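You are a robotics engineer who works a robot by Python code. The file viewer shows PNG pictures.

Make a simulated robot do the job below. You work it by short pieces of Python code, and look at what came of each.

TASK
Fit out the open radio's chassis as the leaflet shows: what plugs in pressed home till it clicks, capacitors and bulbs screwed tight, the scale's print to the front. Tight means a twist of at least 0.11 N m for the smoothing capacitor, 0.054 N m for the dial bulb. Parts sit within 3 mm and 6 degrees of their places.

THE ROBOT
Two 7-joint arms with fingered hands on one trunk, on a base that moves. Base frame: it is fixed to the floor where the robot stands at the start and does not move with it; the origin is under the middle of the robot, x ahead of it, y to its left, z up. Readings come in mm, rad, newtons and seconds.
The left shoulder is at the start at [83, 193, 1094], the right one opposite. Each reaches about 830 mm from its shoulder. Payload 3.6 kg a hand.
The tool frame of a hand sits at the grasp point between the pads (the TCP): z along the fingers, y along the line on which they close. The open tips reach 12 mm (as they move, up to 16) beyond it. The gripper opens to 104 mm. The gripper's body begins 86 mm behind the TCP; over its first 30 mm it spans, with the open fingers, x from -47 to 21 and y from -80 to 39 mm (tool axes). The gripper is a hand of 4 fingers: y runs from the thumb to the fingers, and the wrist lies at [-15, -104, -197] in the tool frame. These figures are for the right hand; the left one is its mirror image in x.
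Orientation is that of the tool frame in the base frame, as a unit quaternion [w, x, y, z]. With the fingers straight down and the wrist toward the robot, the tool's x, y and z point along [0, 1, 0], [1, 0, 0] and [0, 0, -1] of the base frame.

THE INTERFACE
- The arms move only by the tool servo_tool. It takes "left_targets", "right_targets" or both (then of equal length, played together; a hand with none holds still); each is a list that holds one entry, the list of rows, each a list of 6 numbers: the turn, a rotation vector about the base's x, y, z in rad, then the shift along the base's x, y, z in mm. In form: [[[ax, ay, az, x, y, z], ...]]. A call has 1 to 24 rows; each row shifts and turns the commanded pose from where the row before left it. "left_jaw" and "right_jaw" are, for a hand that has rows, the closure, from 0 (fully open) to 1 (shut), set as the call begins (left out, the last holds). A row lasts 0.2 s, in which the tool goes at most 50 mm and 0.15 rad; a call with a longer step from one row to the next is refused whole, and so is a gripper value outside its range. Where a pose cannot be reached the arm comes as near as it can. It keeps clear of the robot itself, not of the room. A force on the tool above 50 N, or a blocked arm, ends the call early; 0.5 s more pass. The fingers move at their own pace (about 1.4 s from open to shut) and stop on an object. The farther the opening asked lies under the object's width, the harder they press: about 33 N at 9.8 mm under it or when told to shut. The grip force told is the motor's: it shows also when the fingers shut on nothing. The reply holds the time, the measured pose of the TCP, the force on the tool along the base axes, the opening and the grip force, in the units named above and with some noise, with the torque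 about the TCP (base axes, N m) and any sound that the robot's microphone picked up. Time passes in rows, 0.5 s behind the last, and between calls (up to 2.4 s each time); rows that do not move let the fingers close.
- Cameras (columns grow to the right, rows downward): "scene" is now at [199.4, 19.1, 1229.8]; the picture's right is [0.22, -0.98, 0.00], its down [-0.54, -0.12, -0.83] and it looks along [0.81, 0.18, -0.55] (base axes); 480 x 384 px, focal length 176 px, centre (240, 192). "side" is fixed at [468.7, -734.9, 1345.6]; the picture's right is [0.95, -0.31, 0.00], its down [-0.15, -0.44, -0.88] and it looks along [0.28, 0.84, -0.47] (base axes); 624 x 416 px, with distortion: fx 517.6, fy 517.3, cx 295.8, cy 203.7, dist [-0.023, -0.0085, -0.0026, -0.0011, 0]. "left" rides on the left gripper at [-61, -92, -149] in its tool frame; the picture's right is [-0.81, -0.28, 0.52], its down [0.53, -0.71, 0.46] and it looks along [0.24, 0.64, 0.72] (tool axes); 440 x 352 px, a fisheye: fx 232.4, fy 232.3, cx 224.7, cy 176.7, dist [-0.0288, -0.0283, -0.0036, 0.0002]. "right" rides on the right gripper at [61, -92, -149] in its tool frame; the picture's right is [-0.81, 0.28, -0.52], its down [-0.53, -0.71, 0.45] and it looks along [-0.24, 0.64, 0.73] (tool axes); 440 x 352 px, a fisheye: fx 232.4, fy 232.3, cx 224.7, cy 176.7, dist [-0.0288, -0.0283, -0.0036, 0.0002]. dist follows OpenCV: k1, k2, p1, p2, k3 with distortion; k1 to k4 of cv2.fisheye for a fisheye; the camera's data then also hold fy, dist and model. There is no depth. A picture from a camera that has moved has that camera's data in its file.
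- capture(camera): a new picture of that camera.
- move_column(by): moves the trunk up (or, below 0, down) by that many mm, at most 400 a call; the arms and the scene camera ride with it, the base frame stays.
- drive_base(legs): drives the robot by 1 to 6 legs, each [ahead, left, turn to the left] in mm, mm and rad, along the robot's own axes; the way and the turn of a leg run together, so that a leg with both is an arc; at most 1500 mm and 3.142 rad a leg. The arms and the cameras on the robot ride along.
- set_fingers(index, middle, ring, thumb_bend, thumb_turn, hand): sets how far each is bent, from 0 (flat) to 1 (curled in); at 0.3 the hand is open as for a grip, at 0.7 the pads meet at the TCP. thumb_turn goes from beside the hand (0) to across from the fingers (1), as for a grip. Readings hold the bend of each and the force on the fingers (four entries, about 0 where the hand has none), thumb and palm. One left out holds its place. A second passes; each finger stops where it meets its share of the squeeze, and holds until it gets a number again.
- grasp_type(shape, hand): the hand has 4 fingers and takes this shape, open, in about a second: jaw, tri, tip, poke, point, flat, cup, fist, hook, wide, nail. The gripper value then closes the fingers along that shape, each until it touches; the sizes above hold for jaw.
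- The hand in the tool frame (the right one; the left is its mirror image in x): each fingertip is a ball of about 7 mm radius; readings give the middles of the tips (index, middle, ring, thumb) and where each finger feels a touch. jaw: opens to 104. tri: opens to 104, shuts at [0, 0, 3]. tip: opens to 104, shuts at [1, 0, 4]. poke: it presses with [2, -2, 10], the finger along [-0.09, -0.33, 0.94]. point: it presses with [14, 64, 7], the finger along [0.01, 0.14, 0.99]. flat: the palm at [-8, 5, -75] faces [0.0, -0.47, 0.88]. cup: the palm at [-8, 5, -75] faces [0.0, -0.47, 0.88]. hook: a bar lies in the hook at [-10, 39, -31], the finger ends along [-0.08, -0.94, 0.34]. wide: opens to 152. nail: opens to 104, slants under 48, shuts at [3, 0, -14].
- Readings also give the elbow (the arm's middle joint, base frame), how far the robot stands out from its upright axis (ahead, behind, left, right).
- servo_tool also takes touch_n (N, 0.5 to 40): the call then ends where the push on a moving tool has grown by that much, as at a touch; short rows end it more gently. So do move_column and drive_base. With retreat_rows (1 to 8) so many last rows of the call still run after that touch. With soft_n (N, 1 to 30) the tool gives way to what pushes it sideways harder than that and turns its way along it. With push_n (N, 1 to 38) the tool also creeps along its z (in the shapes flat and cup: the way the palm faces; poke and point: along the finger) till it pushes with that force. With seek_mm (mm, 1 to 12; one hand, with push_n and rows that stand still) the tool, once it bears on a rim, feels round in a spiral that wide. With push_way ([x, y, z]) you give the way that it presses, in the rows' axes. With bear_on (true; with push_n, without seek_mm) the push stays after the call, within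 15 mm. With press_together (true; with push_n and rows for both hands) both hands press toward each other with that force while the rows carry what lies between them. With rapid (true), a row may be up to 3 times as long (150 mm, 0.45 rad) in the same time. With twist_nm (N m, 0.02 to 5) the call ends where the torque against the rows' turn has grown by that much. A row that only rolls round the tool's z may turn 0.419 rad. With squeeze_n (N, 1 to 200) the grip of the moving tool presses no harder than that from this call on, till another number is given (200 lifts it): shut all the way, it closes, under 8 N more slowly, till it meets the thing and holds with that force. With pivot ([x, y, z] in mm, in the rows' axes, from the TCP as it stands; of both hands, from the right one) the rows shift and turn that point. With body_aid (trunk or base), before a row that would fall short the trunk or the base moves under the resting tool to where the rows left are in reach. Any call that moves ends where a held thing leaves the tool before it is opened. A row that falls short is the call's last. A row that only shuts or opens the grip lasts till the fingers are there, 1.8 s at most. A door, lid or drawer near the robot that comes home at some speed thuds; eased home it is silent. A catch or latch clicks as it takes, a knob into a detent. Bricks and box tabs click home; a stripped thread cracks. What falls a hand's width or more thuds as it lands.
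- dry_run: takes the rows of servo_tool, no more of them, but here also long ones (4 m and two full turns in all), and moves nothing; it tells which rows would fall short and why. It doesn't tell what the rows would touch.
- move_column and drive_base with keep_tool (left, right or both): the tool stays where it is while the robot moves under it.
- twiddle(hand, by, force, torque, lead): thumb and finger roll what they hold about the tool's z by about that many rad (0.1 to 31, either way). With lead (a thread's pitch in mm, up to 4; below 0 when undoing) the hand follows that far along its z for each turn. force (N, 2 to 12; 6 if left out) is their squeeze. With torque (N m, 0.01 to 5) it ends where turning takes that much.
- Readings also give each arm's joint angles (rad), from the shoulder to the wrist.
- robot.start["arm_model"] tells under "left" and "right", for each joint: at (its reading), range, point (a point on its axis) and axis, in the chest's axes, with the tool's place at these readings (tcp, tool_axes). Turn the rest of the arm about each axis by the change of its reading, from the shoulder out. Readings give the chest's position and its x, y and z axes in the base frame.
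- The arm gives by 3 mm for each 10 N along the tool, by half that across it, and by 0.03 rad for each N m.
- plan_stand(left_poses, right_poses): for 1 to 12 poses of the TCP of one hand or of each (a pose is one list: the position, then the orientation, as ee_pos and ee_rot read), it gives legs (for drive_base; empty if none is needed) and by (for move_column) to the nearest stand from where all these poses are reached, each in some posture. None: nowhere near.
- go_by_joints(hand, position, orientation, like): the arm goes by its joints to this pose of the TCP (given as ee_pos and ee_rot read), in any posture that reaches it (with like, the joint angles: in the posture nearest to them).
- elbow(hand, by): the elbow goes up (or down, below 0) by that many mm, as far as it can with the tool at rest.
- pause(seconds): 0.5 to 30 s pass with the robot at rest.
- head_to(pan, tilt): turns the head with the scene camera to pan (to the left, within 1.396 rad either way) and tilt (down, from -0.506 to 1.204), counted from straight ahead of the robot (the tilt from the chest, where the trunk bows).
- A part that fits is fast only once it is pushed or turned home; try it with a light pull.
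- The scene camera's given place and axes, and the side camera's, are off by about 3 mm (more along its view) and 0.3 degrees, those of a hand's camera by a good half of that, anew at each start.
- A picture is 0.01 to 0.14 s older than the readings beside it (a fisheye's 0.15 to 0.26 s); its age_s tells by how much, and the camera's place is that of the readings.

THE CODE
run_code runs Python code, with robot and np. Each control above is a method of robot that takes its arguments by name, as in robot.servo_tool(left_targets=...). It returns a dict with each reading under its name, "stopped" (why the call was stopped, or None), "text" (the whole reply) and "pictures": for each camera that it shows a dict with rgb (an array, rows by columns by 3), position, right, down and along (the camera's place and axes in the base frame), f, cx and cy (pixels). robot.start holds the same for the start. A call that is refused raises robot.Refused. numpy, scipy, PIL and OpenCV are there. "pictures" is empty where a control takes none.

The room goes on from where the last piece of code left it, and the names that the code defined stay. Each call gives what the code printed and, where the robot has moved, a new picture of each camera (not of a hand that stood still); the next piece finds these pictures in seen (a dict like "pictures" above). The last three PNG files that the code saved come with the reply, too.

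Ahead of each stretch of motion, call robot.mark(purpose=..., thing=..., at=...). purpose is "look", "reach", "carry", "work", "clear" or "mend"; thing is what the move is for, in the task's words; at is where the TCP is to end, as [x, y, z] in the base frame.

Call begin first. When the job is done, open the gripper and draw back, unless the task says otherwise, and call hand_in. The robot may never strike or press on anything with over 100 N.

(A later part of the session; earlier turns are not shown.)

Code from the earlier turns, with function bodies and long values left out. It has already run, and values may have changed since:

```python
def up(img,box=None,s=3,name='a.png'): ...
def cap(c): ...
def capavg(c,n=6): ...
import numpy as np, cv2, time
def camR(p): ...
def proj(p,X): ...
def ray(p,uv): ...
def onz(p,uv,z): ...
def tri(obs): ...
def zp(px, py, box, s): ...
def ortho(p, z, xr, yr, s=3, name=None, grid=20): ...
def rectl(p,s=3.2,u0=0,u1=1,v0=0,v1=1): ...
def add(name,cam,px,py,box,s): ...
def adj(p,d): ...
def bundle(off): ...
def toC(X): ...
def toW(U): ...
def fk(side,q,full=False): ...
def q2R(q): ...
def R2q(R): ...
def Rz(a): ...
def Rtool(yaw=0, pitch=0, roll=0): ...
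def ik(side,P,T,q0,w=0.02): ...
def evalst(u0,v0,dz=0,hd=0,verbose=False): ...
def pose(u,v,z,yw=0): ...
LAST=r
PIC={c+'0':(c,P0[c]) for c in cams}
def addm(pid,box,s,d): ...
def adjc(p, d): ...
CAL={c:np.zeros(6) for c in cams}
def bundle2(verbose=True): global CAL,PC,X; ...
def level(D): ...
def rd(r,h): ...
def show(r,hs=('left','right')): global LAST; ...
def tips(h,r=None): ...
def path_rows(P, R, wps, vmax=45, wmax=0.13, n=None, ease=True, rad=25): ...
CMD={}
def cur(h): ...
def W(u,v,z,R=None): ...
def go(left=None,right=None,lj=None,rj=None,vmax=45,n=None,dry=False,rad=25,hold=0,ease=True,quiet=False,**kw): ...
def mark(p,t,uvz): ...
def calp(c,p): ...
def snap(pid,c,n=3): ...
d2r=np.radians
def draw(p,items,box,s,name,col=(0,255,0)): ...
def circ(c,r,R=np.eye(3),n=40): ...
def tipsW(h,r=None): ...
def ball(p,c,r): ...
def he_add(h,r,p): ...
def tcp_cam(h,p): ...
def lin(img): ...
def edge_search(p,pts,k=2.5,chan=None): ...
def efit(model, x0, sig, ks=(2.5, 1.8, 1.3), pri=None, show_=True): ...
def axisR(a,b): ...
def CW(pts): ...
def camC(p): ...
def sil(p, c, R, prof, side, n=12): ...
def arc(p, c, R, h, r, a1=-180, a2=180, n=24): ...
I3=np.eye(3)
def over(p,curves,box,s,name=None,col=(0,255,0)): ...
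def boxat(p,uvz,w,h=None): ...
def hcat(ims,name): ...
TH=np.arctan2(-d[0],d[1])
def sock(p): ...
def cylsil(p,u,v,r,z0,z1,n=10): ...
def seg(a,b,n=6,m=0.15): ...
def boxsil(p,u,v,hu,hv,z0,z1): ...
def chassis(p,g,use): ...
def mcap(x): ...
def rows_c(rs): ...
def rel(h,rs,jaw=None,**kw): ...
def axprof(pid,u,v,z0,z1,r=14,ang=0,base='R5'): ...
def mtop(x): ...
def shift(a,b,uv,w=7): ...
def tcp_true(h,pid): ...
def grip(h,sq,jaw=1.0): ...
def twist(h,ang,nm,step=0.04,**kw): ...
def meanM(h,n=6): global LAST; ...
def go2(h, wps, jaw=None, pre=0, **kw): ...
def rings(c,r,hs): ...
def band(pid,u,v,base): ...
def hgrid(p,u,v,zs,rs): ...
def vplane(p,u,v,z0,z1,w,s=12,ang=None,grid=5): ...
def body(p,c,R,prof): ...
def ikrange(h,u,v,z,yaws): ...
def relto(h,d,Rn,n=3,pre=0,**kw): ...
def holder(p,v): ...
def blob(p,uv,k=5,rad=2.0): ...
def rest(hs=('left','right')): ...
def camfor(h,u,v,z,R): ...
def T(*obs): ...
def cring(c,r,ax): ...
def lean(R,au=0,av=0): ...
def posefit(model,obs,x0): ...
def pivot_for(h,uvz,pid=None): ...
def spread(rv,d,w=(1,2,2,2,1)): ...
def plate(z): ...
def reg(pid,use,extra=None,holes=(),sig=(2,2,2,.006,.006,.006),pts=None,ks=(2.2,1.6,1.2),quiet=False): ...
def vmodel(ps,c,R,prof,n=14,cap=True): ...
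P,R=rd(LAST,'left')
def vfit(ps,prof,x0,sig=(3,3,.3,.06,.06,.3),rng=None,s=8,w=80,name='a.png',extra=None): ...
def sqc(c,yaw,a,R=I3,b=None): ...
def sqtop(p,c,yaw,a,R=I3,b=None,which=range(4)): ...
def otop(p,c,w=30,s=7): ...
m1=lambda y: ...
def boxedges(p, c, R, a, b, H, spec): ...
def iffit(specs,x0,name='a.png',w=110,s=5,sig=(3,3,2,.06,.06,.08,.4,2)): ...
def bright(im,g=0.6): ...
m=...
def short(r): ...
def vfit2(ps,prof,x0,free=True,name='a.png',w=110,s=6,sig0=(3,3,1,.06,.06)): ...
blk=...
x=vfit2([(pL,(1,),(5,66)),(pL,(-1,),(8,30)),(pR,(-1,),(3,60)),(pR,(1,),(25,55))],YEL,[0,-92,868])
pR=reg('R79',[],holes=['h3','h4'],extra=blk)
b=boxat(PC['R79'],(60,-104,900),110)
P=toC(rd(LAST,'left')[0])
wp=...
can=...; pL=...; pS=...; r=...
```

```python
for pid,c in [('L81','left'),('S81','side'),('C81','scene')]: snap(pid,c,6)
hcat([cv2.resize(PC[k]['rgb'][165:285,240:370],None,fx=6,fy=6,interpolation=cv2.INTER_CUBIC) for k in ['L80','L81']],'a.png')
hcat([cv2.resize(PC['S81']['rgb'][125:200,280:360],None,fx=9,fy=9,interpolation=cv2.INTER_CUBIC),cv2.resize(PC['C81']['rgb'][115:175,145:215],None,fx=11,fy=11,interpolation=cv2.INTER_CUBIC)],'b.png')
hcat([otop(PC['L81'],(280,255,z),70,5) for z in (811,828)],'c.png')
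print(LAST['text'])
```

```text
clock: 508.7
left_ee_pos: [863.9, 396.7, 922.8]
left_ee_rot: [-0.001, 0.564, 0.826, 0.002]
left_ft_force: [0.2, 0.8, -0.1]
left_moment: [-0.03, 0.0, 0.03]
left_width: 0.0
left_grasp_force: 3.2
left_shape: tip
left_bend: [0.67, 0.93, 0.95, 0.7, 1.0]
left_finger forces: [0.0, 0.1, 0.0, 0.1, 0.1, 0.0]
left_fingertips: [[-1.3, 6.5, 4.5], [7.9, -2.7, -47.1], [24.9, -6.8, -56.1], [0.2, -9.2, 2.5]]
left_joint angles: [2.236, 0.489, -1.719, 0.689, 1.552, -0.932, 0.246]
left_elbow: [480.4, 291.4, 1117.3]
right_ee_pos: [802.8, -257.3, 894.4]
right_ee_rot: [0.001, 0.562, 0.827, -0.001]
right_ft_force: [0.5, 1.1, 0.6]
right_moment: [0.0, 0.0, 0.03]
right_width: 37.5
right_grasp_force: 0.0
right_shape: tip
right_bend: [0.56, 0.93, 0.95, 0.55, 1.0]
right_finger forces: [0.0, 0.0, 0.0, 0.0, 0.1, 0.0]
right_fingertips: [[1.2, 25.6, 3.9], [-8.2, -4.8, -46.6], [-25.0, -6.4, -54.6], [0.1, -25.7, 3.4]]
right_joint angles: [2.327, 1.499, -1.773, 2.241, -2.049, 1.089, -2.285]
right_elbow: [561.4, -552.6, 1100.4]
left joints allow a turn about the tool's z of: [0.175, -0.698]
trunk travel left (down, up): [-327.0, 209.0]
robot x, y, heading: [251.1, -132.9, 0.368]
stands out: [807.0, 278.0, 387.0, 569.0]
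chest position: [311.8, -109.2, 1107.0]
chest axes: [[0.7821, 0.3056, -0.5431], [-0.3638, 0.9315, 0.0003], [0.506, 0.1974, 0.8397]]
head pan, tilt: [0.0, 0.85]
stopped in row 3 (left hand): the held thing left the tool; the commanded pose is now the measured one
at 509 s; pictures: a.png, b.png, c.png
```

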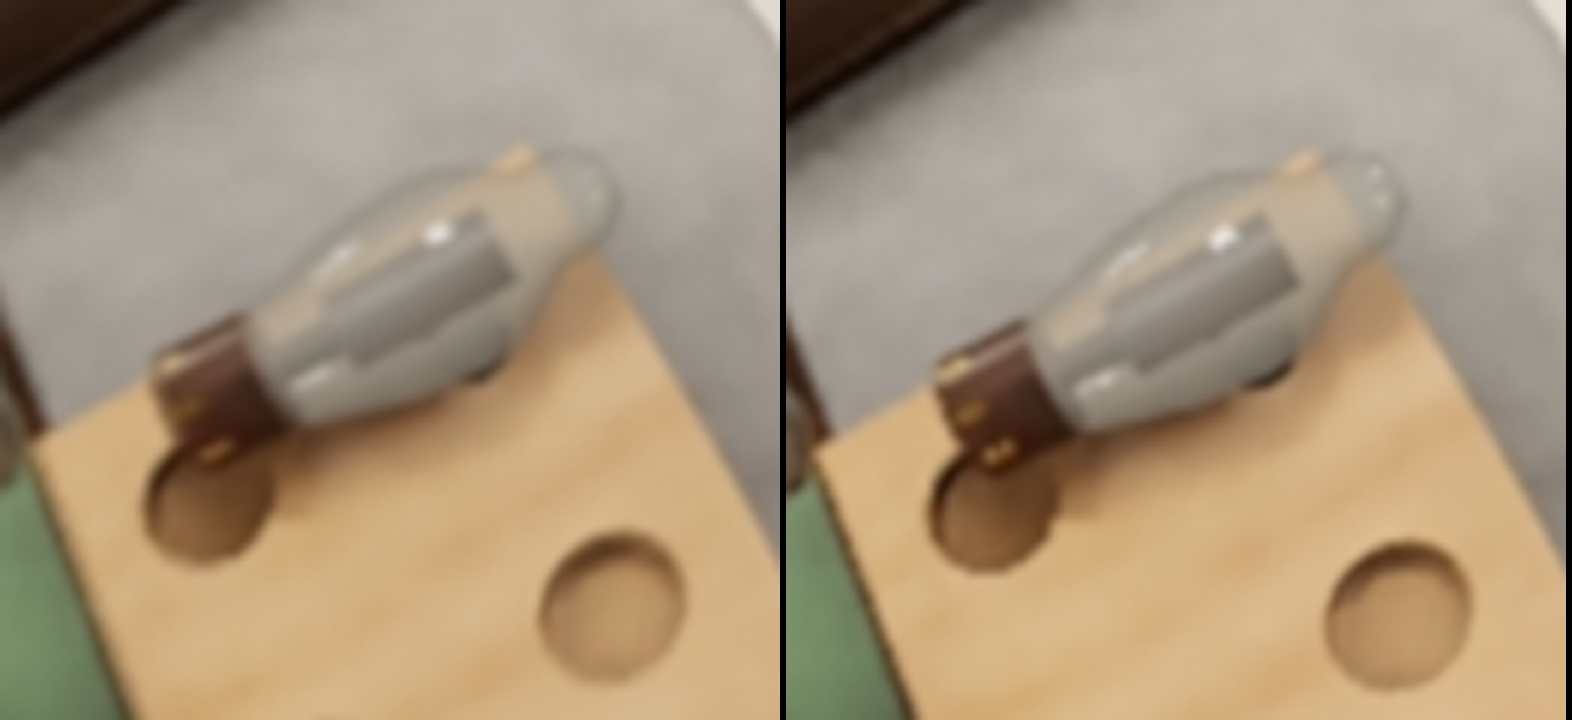

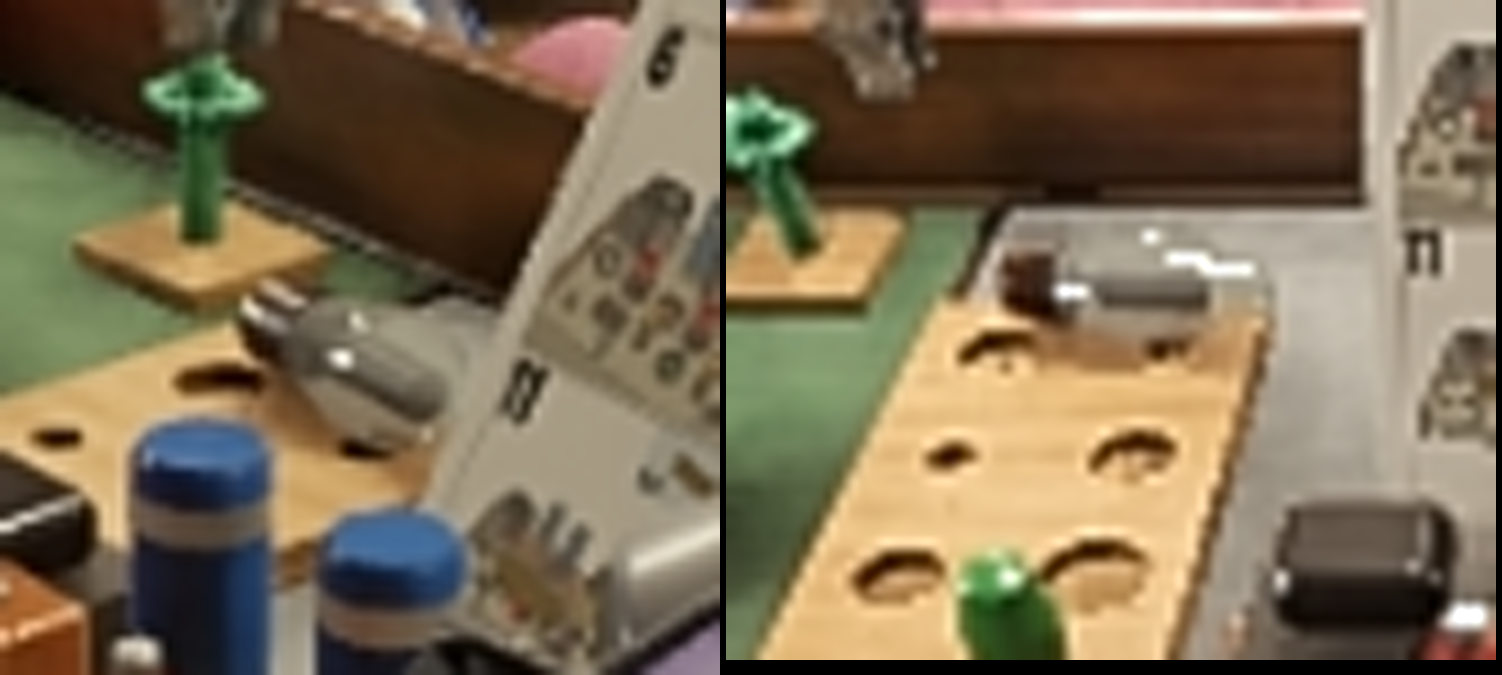

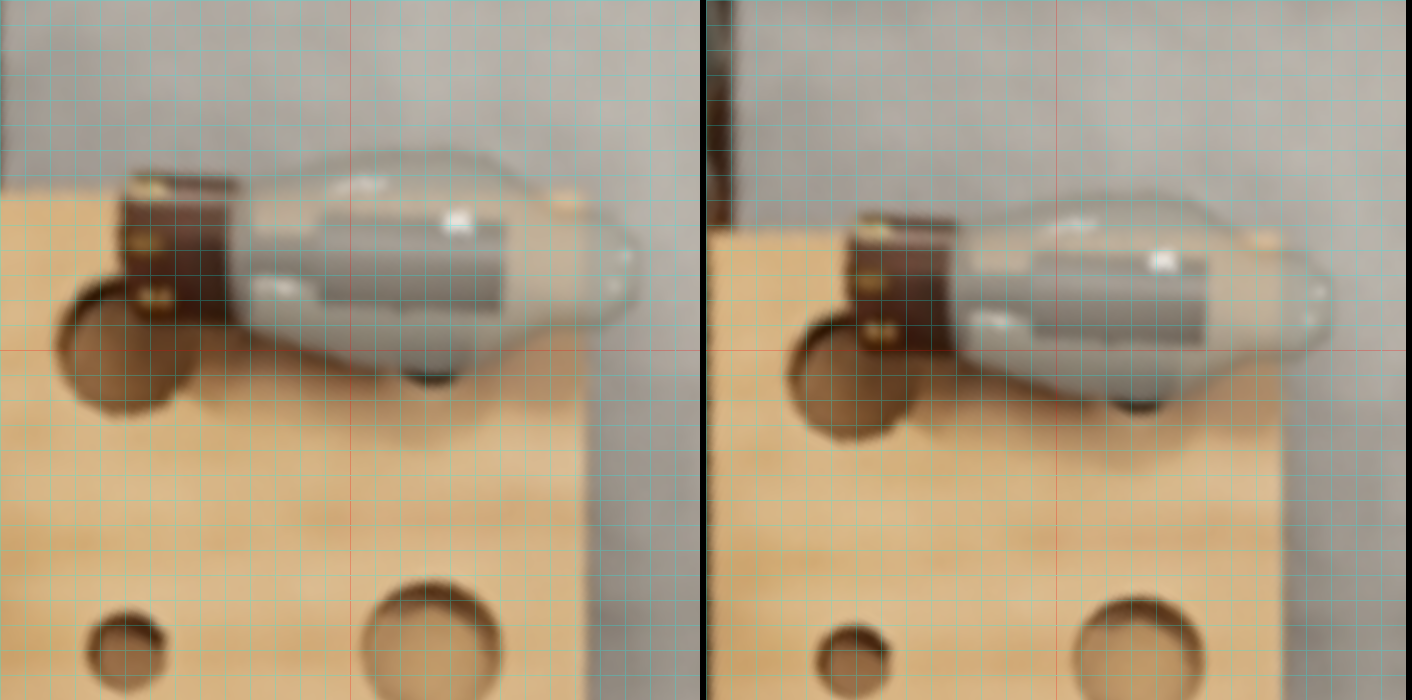

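```python
for pid,c in [('L82','left'),('S82','side'),('C82','scene')]: snap(pid,c,8)
print('moved since?',shift(PC['L81'],PC['L82'],(275,232)),shift(PC['L81'],PC['L82'],(330,200)),shift(PC['L81'],PC['L82'],(342,267)))
pL=PC['L82']; pS=reg('S82',['vG','vW'],extra=lambda q:holder(q,43.9)+holder(q,-43.9)+can(q,92))
# pockets in this picture's frame
m=lambda x:[(pL,arc(pL,np.array([x[0],x[1],811.]),I3,0,x[2],-180,180,24))]
for c in [(221,239,14),(221,299,8),(161,239,17)]: efit(m,c,[3,3,1],ks=(3,2,1.3))
CLR=np.array([(0.5,12.4),(15,12.4),(17,12.2),(25,13.8),(35,16.2),(45,18.2),(54,19),(61,18.6),(68,15.5),(74,11.6),(80,10.6),(85,9.8)],float)
def Rlie(a,b):   # axis from foot to top: along -v, turned by a toward +u, raised by b
    z=np.array([np.sin(a)*np.cos(b),-np.cos(a)*np.cos(b),np.sin(b)]); y=np.cross(z,[1,0,0]); y/=np.linalg.norm(y); return np.c_[np.cross(y,z),y,z]
def lm(x,ps=None):
    R=Rlie(x[3],x[4]); out=[]
    for p in ps or (pL,pS):
        for s in (1,-1):
            out.append((p,sil(p,x[:3],R,[(1,12.4),(14,12.4)],s,6)))
            out.append((p,sil(p,x[:3],R,[(32,7.3),(62,7.3)],s,8)))
            if p is pL: out.append((p,sil(p,x[:3],R,CLR[2:]+[0,x[5]],s,20)))
        out.append((p,arc(p,x[:3],R,16,12.4,-60,60,8)))
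        if p is pL: out.append((p,arc(p,x[:3],R,0,12.4,-60,60,8))); out.append((p,arc(p,x[:3],R,x[6],7.3,-60,60,6)))
    return out
x=efit(lm,[292,293,835,-.06,-.1,0,65],[4,4,6,.08,.12,.5,2],ks=(4,3,2,1.3)); XL=x
R=Rlie(x[3],x[4]); print(np.degrees(x[3:5]),'belly',x[:3]+R[:,2]*56, tcp_true('left','L82'))
hcat([over(p,lm(x,[p]),boxat(p,(287,250,830),w),s) for p,w,s in [(pL,110,7),(pS,60,10),(PC['C82'],40,10)]],'a.png')
```

```text
Traceback (most recent call last):
  File "code160", line 2, in <module>
    print('moved since?',shift(PC['L81'],PC['L82'],(275,232)),shift(PC['L81'],PC['L82'],(330,200)),shift(PC['L81'],PC['L82'],(342,267)))
                         ~~~~~^^^^^^^^^^^^^^^^^^^^^^^^^^^^^^^
  File "code33", line 4, in shift
    x,y=int(uv[0]),int(uv[1]); A=cv2.cvtColor(a,cv2.COLOR_RGB2GRAY); Bb=cv2.cvtColor(b,cv2.COLOR_RGB2GRAY)
                                 ~~~~~~~~~~~~^^^^^^^^^^^^^^^^^^^^^^
cv2.error: OpenCV(4.12.0) :-1: error: (-5:Bad argument) in function 'cvtColor'
> Overload resolution failed:
>  - src is not a numpy array, neither a scalar
>  - Expected Ptr<cv::UMat> for argument 'src'
at 509 s; pictures: none, as the robot has not moved
```

```python
A_,B_=PC['L81']['rgb'],PC['L82']['rgb']
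print('moved since?',shift(A_,B_,(275,232)),shift(A_,B_,(330,200)),shift(A_,B_,(342,267)))
pL=PC['L82']; pS=reg('S82',['vG','vW'],extra=lambda q:holder(q,43.9)+holder(q,-43.9)+can(q,92))
m=lambda x:[(pL,arc(pL,np.array([x[0],x[1],811.]),I3,0,x[2],-180,180,24))]
for c in [(221,239,14),(221,299,8),(161,239,17)]: efit(m,c,[3,3,1],ks=(3,2,1.3))
CLR=np.array([(0.5,12.4),(15,12.4),(17,12.2),(25,13.8),(35,16.2),(45,18.2),(54,19),(61,18.6),(68,15.5),(74,11.6),(80,10.6),(85,9.8)],float)
def Rlie(a,b):   # axis from foot to top: along -v, turned by a toward +u, raised by b
    z=np.array([np.sin(a)*np.cos(b),-np.cos(a)*np.cos(b),np.sin(b)]); y=np.cross(z,[1,0,0]); y/=np.linalg.norm(y); return np.c_[np.cross(y,z),y,z]
def lm(x,ps=None):
    R=Rlie(x[3],x[4]); out=[]
    for p in ps or (pL,pS):
        for s in (1,-1):
            out.append((p,sil(p,x[:3],R,[(1,12.4),(14,12.4)],s,6)))
            out.append((p,sil(p,x[:3],R,[(32,7.3),(62,7.3)],s,8)))
            if p is pL: out.append((p,sil(p,x[:3],R,CLR[2:]+[0,x[5]],s,20)))
        out.append((p,arc(p,x[:3],R,16,12.4,-60,60,8)))
        if p is pL: out.append((p,arc(p,x[:3],R,0,12.4,-60,60,8))); out.append((p,arc(p,x[:3],R,x[6],7.3,-60,60,6)))
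    return out
x=efit(lm,[292,293,835,-.06,-.1,0,65],[4,4,6,.08,.12,.5,2],ks=(4,3,2,1.3)); XL=x
R=Rlie(x[3],x[4]); print(np.degrees(x[3:5]),'belly',x[:3]+R[:,2]*56, tcp_true('left','L82'))
hcat([over(p,lm(x,[p]),boxat(p,(287,250,830),w),s) for p,w,s in [(pL,110,7),(pS,60,10),(PC['C82'],40,10)]],'a.png')
```

```text
moved since? [-0.02 -0.02] [-0.09 -0.13] [0.03 0.06]
reg S82 [ 0.09 -0.25  0.24 -0.03 -0.01  0.13] holes []
fit [219.66 238.76  14.18] sd [0.22 0.21 0.15] medres 0.07738476445450726
fit [219.68 299.74   8.04] sd [0.23 0.22 0.16] medres 0.06958745680992279
fit [158.37 238.67  18.26] sd [0.23 0.21 0.16] medres 0.06336586135873157
fit [290.21 289.83 834.26  -0.04  -0.04   0.29  64.53] sd [0.58 0.35 1.15 0.01 0.03 0.2  0.42] medres 0.23022191488459737
[-2.21  -2.212] belly [288.055 233.917 832.099] (array([276.625, 297.869, 923.21 ]), array([ 0.175, -0.101, -0.214]))
at 509 s; pictures: a.png
```

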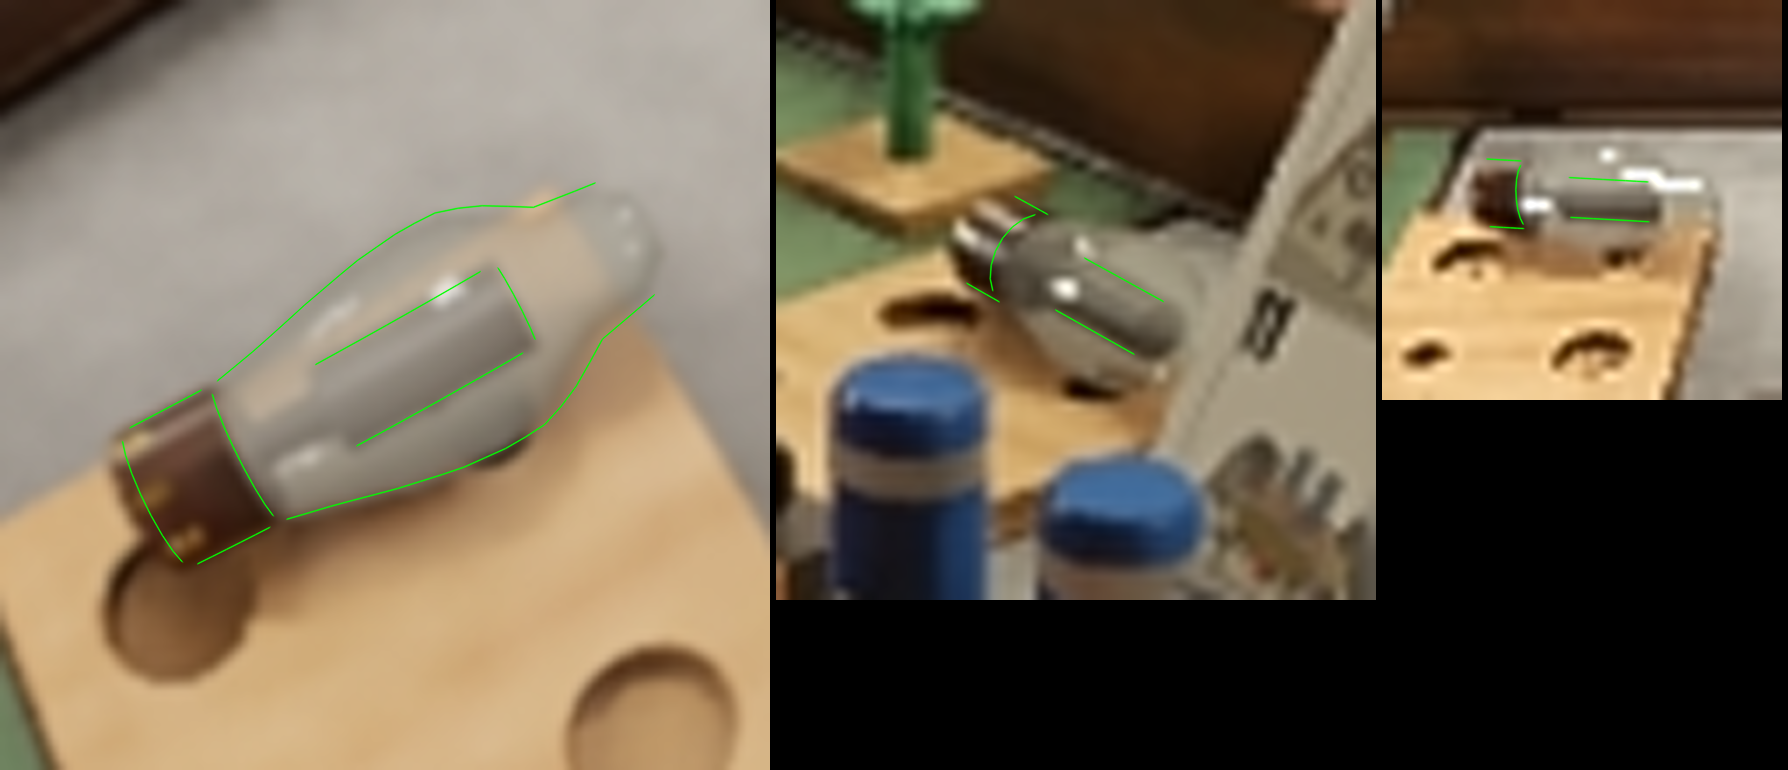

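```python
CMD.pop('left',None)
def Rpick(ph,ro): return Rtool(d2r(-2.2),d2r(ph),d2r(ro))
for ph in (0,8,14):
    print('pitch',ph)
    r=go2('left',[W(286,232,880,Rpick(ph,15)),W(289,238,831)],dry=True)
for psi in (0,15,30):
    print('psi',psi)
    r=go2('left',[W(286,232,880,Rpick(8,15)),W(289,238,831),W(285,240,900),W(60,230,960,Rtool(d2r(psi*.7),0,d2r(-55))),W(0,138,950,Rtool(d2r(psi),0,d2r(-75))),W(0,138,908)],dry=True,vmax=60,wmax=.2)
# leaflet's left edge and transformer
a=draw(pL,[CW(np.linspace([190,155,803],[335,155,1067],20))],(300,0,440,280),3,None)
p=PC['L76']; T1=[CW(np.r_[sqc((63,127,z),0,h),sqc((63,127,z),0,h)[:1]]) for z,h in ((890,23),(907,15))]
b=draw(p,T1,boxat(p,(60,127,890),100),8,None)
p=PC['S82']; c=draw(p,T1,boxat(p,(60,127,890),70),10,None)
hcat([a,b,c],'a.png')
```

```text
pitch 0
5 rows; ['every row is in reach', 'left fingertips at the last pose, as now bent (base frame): [[901.0, 348.0, 826.0], [894.0, 340.0, 878.0], [885.0, 352.0, 892.0], [887.0, 343.0, 828.0]]']
pitch 8
5 rows; ['every row is in reach', 'left fingertips at the last pose, as now bent (base frame): [[901.0, 348.0, 827.0], [888.0, 338.0, 878.0], [877.0, 349.0, 890.0], [888.0, 344.0, 827.0]]']
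pitch 14
6 rows; ['every row is in reach', 'left fingertips at the last pose, as now bent (base frame): [[901.0, 348.0, 828.0], [883.0, 336.0, 876.0], [871.0, 347.0, 888.0], [888.0, 344.0, 826.0]]']
psi 0
14 rows; ['every row is in reach', 'left fingertips at the last pose, as now bent (base frame): [[670.0, 143.0, 908.0], [643.0, 189.0, 912.0], [634.0, 200.0, 898.0], [657.0, 140.0, 907.0]]']
psi 15
14 rows; ['every row is in reach', 'left fingertips at the last pose, as now bent (base frame): [[671.0, 145.0, 908.0], [632.0, 182.0, 913.0], [621.0, 190.0, 898.0], [659.0, 139.0, 907.0]]']
psi 30
14 rows; ['every row is in reach', 'left fingertips at the last pose, as now bent (base frame): [[671.0, 147.0, 908.0], [624.0, 173.0, 912.0], [611.0, 178.0, 898.0], [661.0, 138.0, 907.0]]']
at 509 s; pictures: scene, side, a.png
```

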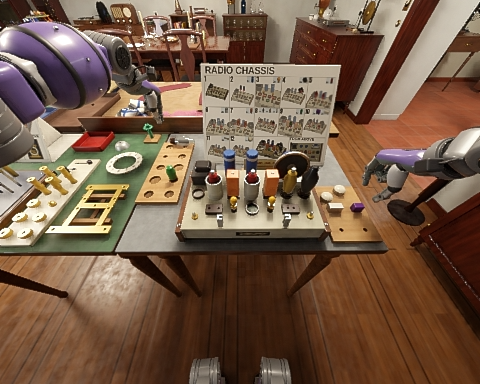

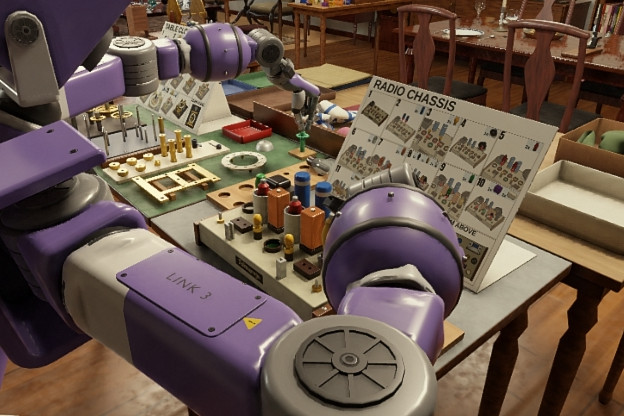

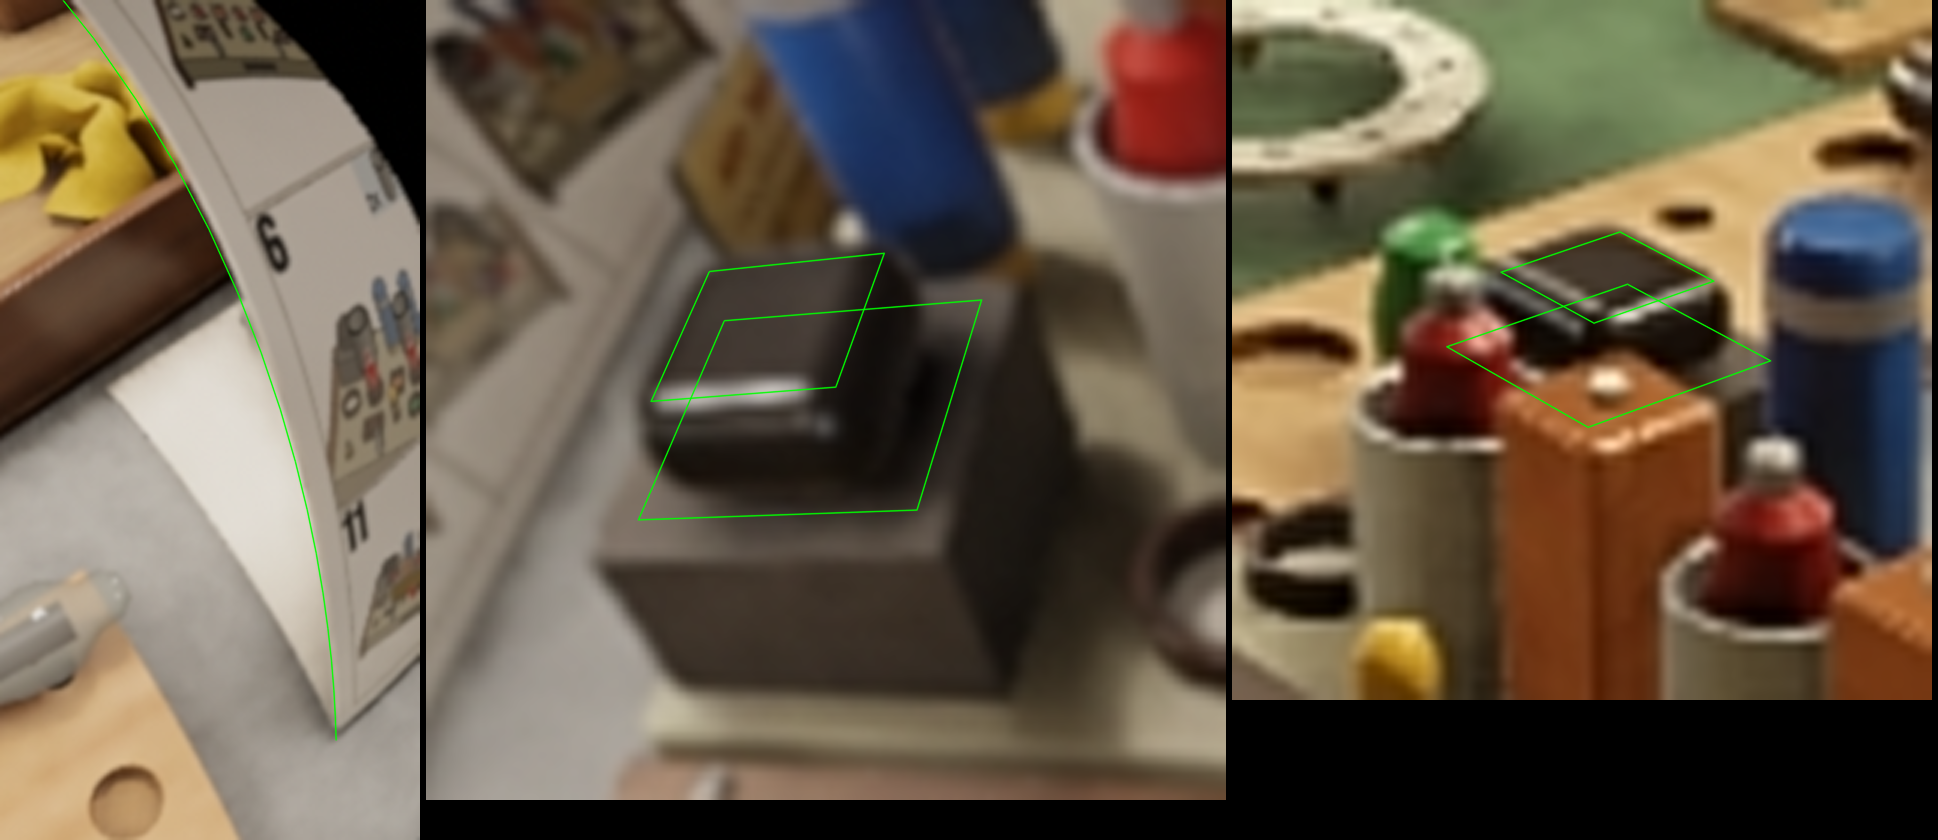

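```python
RP=Rpick(8,15); Rc=Rz(-TH)@RP
tgt=np.array([290,238,831.])-Rc@[0,-1,2]
hov=tgt-Rc[:,2]*45
print(tgt,hov)
mark('mend','clear valve',hov)
r=go2('left',[W(*hov,RP)],jaw=0.46,vmax=25,wmax=0.08,hold=2); tips('left')
for pid,c in [('L83','left'),('S83','side'),('C83','scene')]: snap(pid,c,6)
pL=PC['L83']; pS=reg('S83',['vG','vW'],extra=lambda q:holder(q,43.9)+holder(q,-43.9)+can(q,92))
hcat([over(p,lm(XL,[p]),boxat(p,(287,250,830),w),s) for p,w,s in [(pL,130,6),(pS,60,10)]],'a.png')
print(tcp_true('left','L83'))
```

```text
[290.701 237.455 833.052] [284.209 226.049 876.096]
t 510.6 stopped: None left joints allow a turn about the tool's z of: [0.698, -0.873]
  l uvz [283.7 225.9 876.8] rot [14.6 -7.8 -0.9] F [-0.9 -0.2 -0.7] M [ 0.015 -0.017  0.01 ] w 55.7 g 0.1 ff [0.0, 0.0, 0.0, 0.1, 0.1, 0.1]
  tips [[0.0, 35.4, 4.6], [7.9, -2.7, -47.1], [24.9, -6.8, -56.1], [-0.3, -36.9, 2.9]] bend [0.48, 0.93, 0.95, 0.5, 1.0] q [2.239, 0.384, -1.965, 0.96, 1.098, -0.841, 0.803] elbow [-104.  314. 1113.]
reg S83 [ 0.06 -0.03  0.11 -0.04 -0.01  0.11] holes []
(array([284.263, 226.964, 875.266]), array([14.546, -8.078, -0.741]))
at 511 s; pictures: scene, left, side, a.png
```

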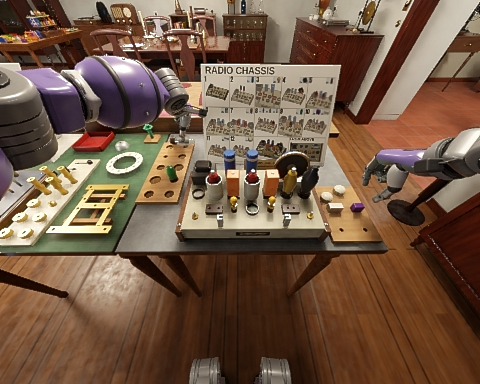

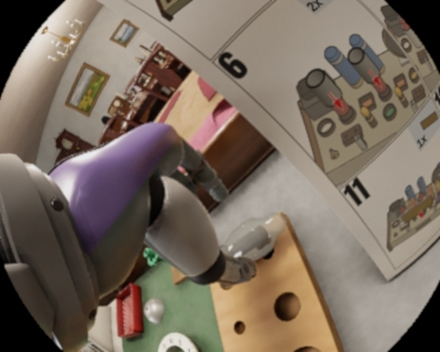

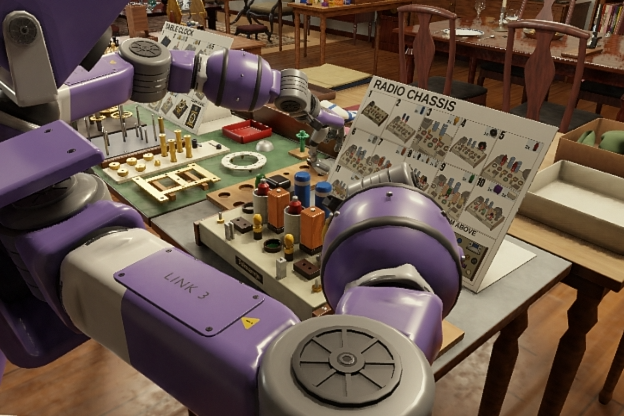

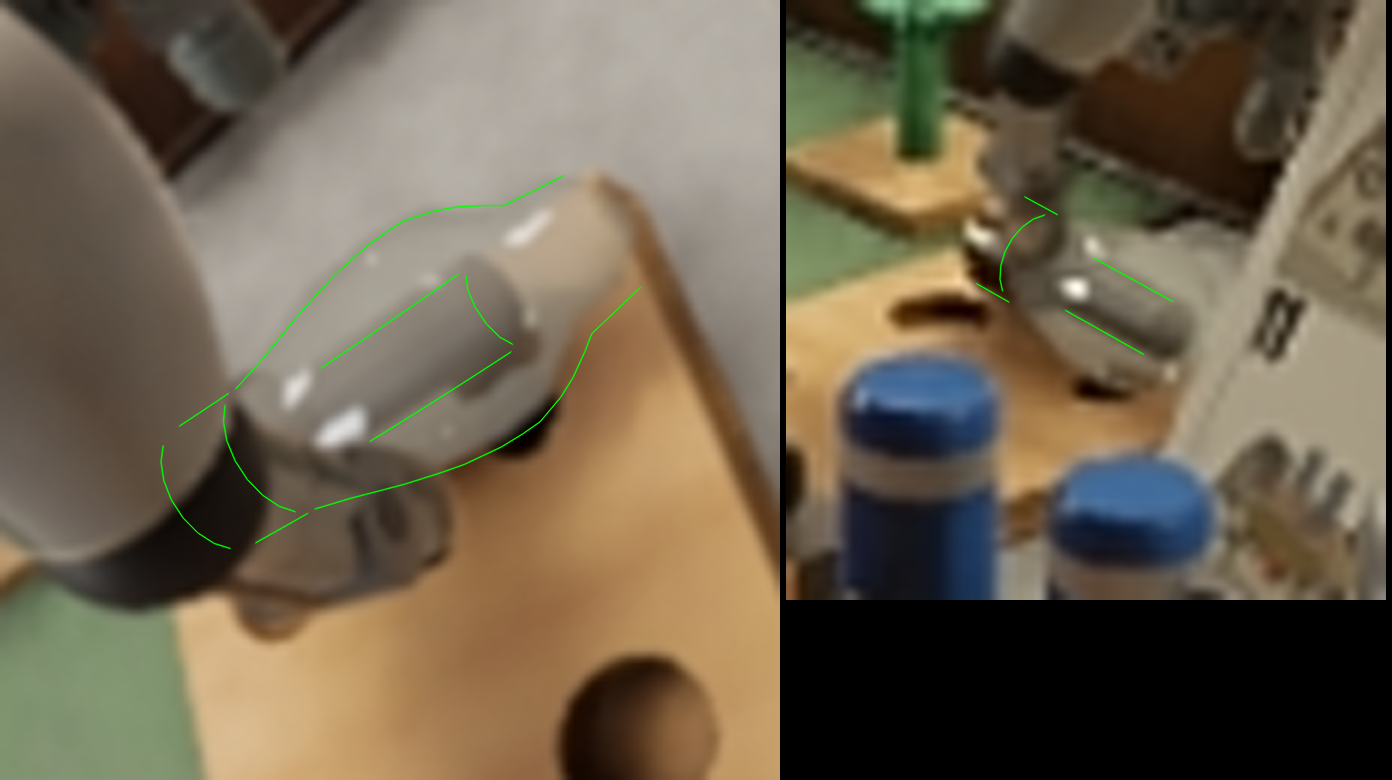

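```python
PK=[(221,239,14.1),(221,299,8.0),(161,239,18.2),(161,299,14.1)]
def regtray(pid,pk,z=811.):
    p=adjc(PIC[pid][1],CAL[PIC[pid][0]]); edge_search(p,CW([[0,0,860],[1,1,860]]))
    m=lambda x:[(q,arc(q,np.array([a,b,z]),I3,0,r_,-180,180,24)) for q in [adjc(p,x)] for a,b,r_ in pk]
    x=efit(m,np.zeros(6),(1.5,1.5,1.5,.002,.002,.002),ks=(3,2,1.3)); PC[pid]=adjc(p,x); return PC[pid]
p82=regtray('L82',PK); p83=regtray('L83',PK[:2]); print(tcp_true('left','L83'))
def lm2(x):
    R=Rlie(x[3],x[4]); out=[]
    for p in (p82,p83,pS):
        for s in (1,-1):
            if p is p82: out.append((p,sil(p,x[:3],R,[(1,12.4),(14,12.4)],s,6)))
            out.append((p,sil(p,x[:3],R,[(32,7.3),(62,7.3)],s,8)))
            if p is not pS: out.append((p,sil(p,x[:3],R,CLR[4:]+[0,x[5]],s,20)))
        if p is p82: out.append((p,arc(p,x[:3],R,16,12.4,-60,60,8))); out.append((p,arc(p,x[:3],R,x[6],7.3,-60,60,6)))
        if p is p83: out.append((p,arc(p,x[:3],R,x[6],7.3,120,240,6)))
    return out
x=efit(lm2,XL+[1.3,0,0,0,0,0,0],[3,3,4,.05,.08,.5,2],ks=(3,2,1.3)); XL2=x
R=Rlie(x[3],x[4]); print(np.degrees(x[3:5]),'belly',x[:3]+R[:,2]*53)
hcat([over(p,lm2(x),boxat(p,(287,250,830),120),6) for p in (p82,p83)],'a.png')
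```

```text
fit [ 1.2   0.49  4.12 -0.   -0.   -0.  ] sd [0.56 0.54 0.62 0.   0.   0.  ] medres 0.16888390685651208
fit [ 1.64 -0.58  0.79 -0.   -0.    0.  ] sd [0.59 0.68 0.89 0.   0.   0.  ] medres 0.15423951864914948
(array([284.952, 225.727, 873.809]), array([14.504, -8.09 , -0.757]))
fit [289.98 289.08 835.47  -0.04  -0.02  -0.27  63.34] sd [0.67 0.33 1.4  0.01 0.03 0.13 0.4 ] medres 0.20741450722040974
[-2.098 -1.35 ] belly [288.04  236.133 834.218]
at 511 s; pictures: a.png
```

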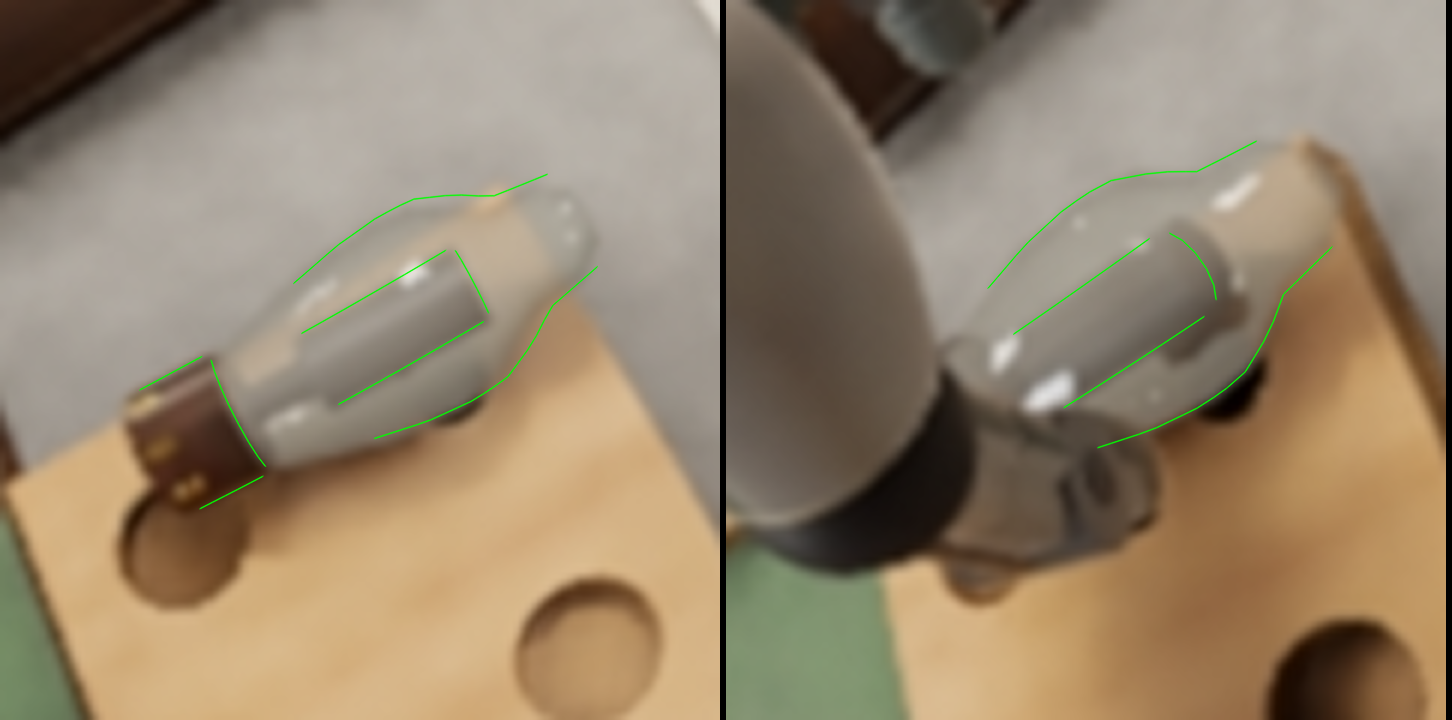

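```python
CMD.pop('left',None)
d=np.array([5.0,11.1,-41.5])
r=rel('left',[tuple(d*w) for w in (0.2,0.33,0.27,0.14,0.06)]+[(0,0,0)]*2)
snap('L84','left',4); snap('S84','side',4)
p=PC['L84']
hcat([over(p,lm(XL2,[p]),boxat(p,(287,240,832),150),5),cv2.resize(PC['S84']['rgb'][115:200,280:360],None,fx=9,fy=9,interpolation=cv2.INTER_CUBIC)],'a.png')
print(tcp_true('left','L84'))
```

```text
t 512.0 stopped: None left joints allow a turn about the tool's z of: [0.349, -0.873]
  l uvz [289.5 237.7 835.2] rot [15.  -7.9 -1. ] F [0.2 0.8 0.1] M [ 0.033 -0.024 -0.03 ] w 55.6 g 0.1 ff [0.0, 0.0, 0.0, 0.0, 0.0, 0.0]
   meanF [-0.18  0.14 -0.03]
(array([287.465, 237.602, 834.06 ]), array([14.918, -8.071, -0.791]))
at 512 s; pictures: scene, left, side, a.png
```

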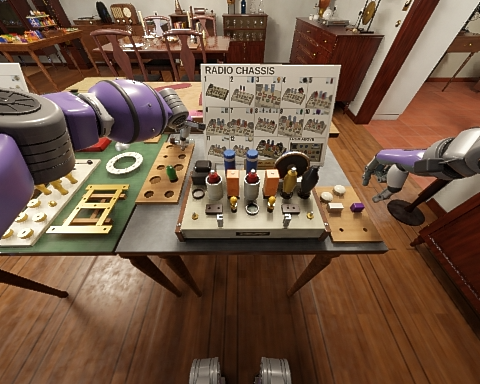

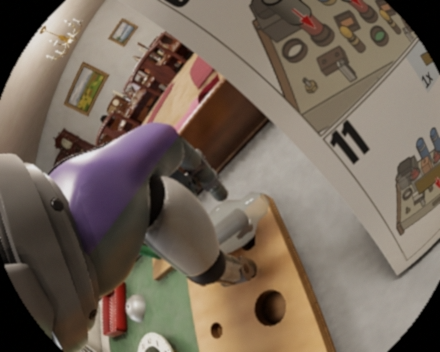

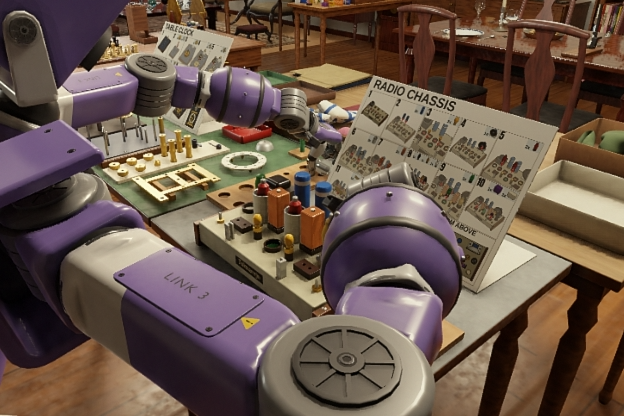

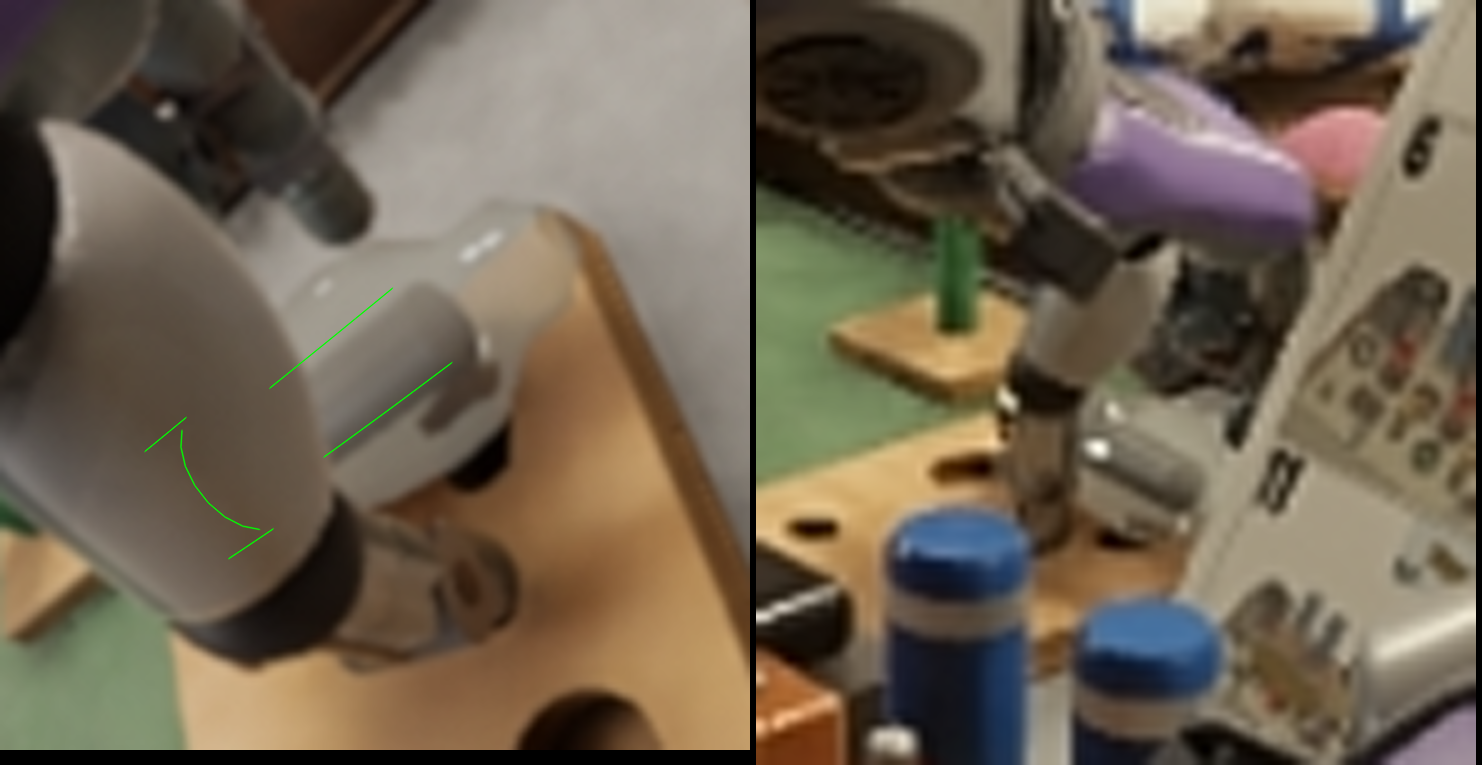

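```python
r=grip('left',7.5)
snap('L85','left',4)
up(PC['L85']['rgb'],(170,165,310,305),6,'a.png')
```

```text
t 513.7 stopped: None left joints allow a turn about the tool's z of: [0.349, -0.873]
  l uvz [289.4 238.  835. ] rot [15.  -7.9 -1. ] F [ 0.9 -0.2 -0.4] M [-0.054 -0.    -0.01 ] w 30.6 g 7.5 ff [6.9, 0.1, 0.1, 0.1, 7.1, 0.0]
  tips [[-0.4, 20.7, 3.9], [8.2, -3.2, -51.3], [25.3, -7.1, -60.3], [-0.6, -24.5, 3.0]] bend [0.59, 0.96, 0.98, 0.57, 1.0] q [2.152, 0.363, -1.962, 0.874, 1.058, -0.771, 0.799] elbow [-101.  309. 1092.]
  touch [[1.3, 15.7, 2.4], None, None, [-0.5, -20.3, 2.0]] meanF [ 0.3  -0.1   0.02]
at 514 s; pictures: scene, left, side, a.png
```

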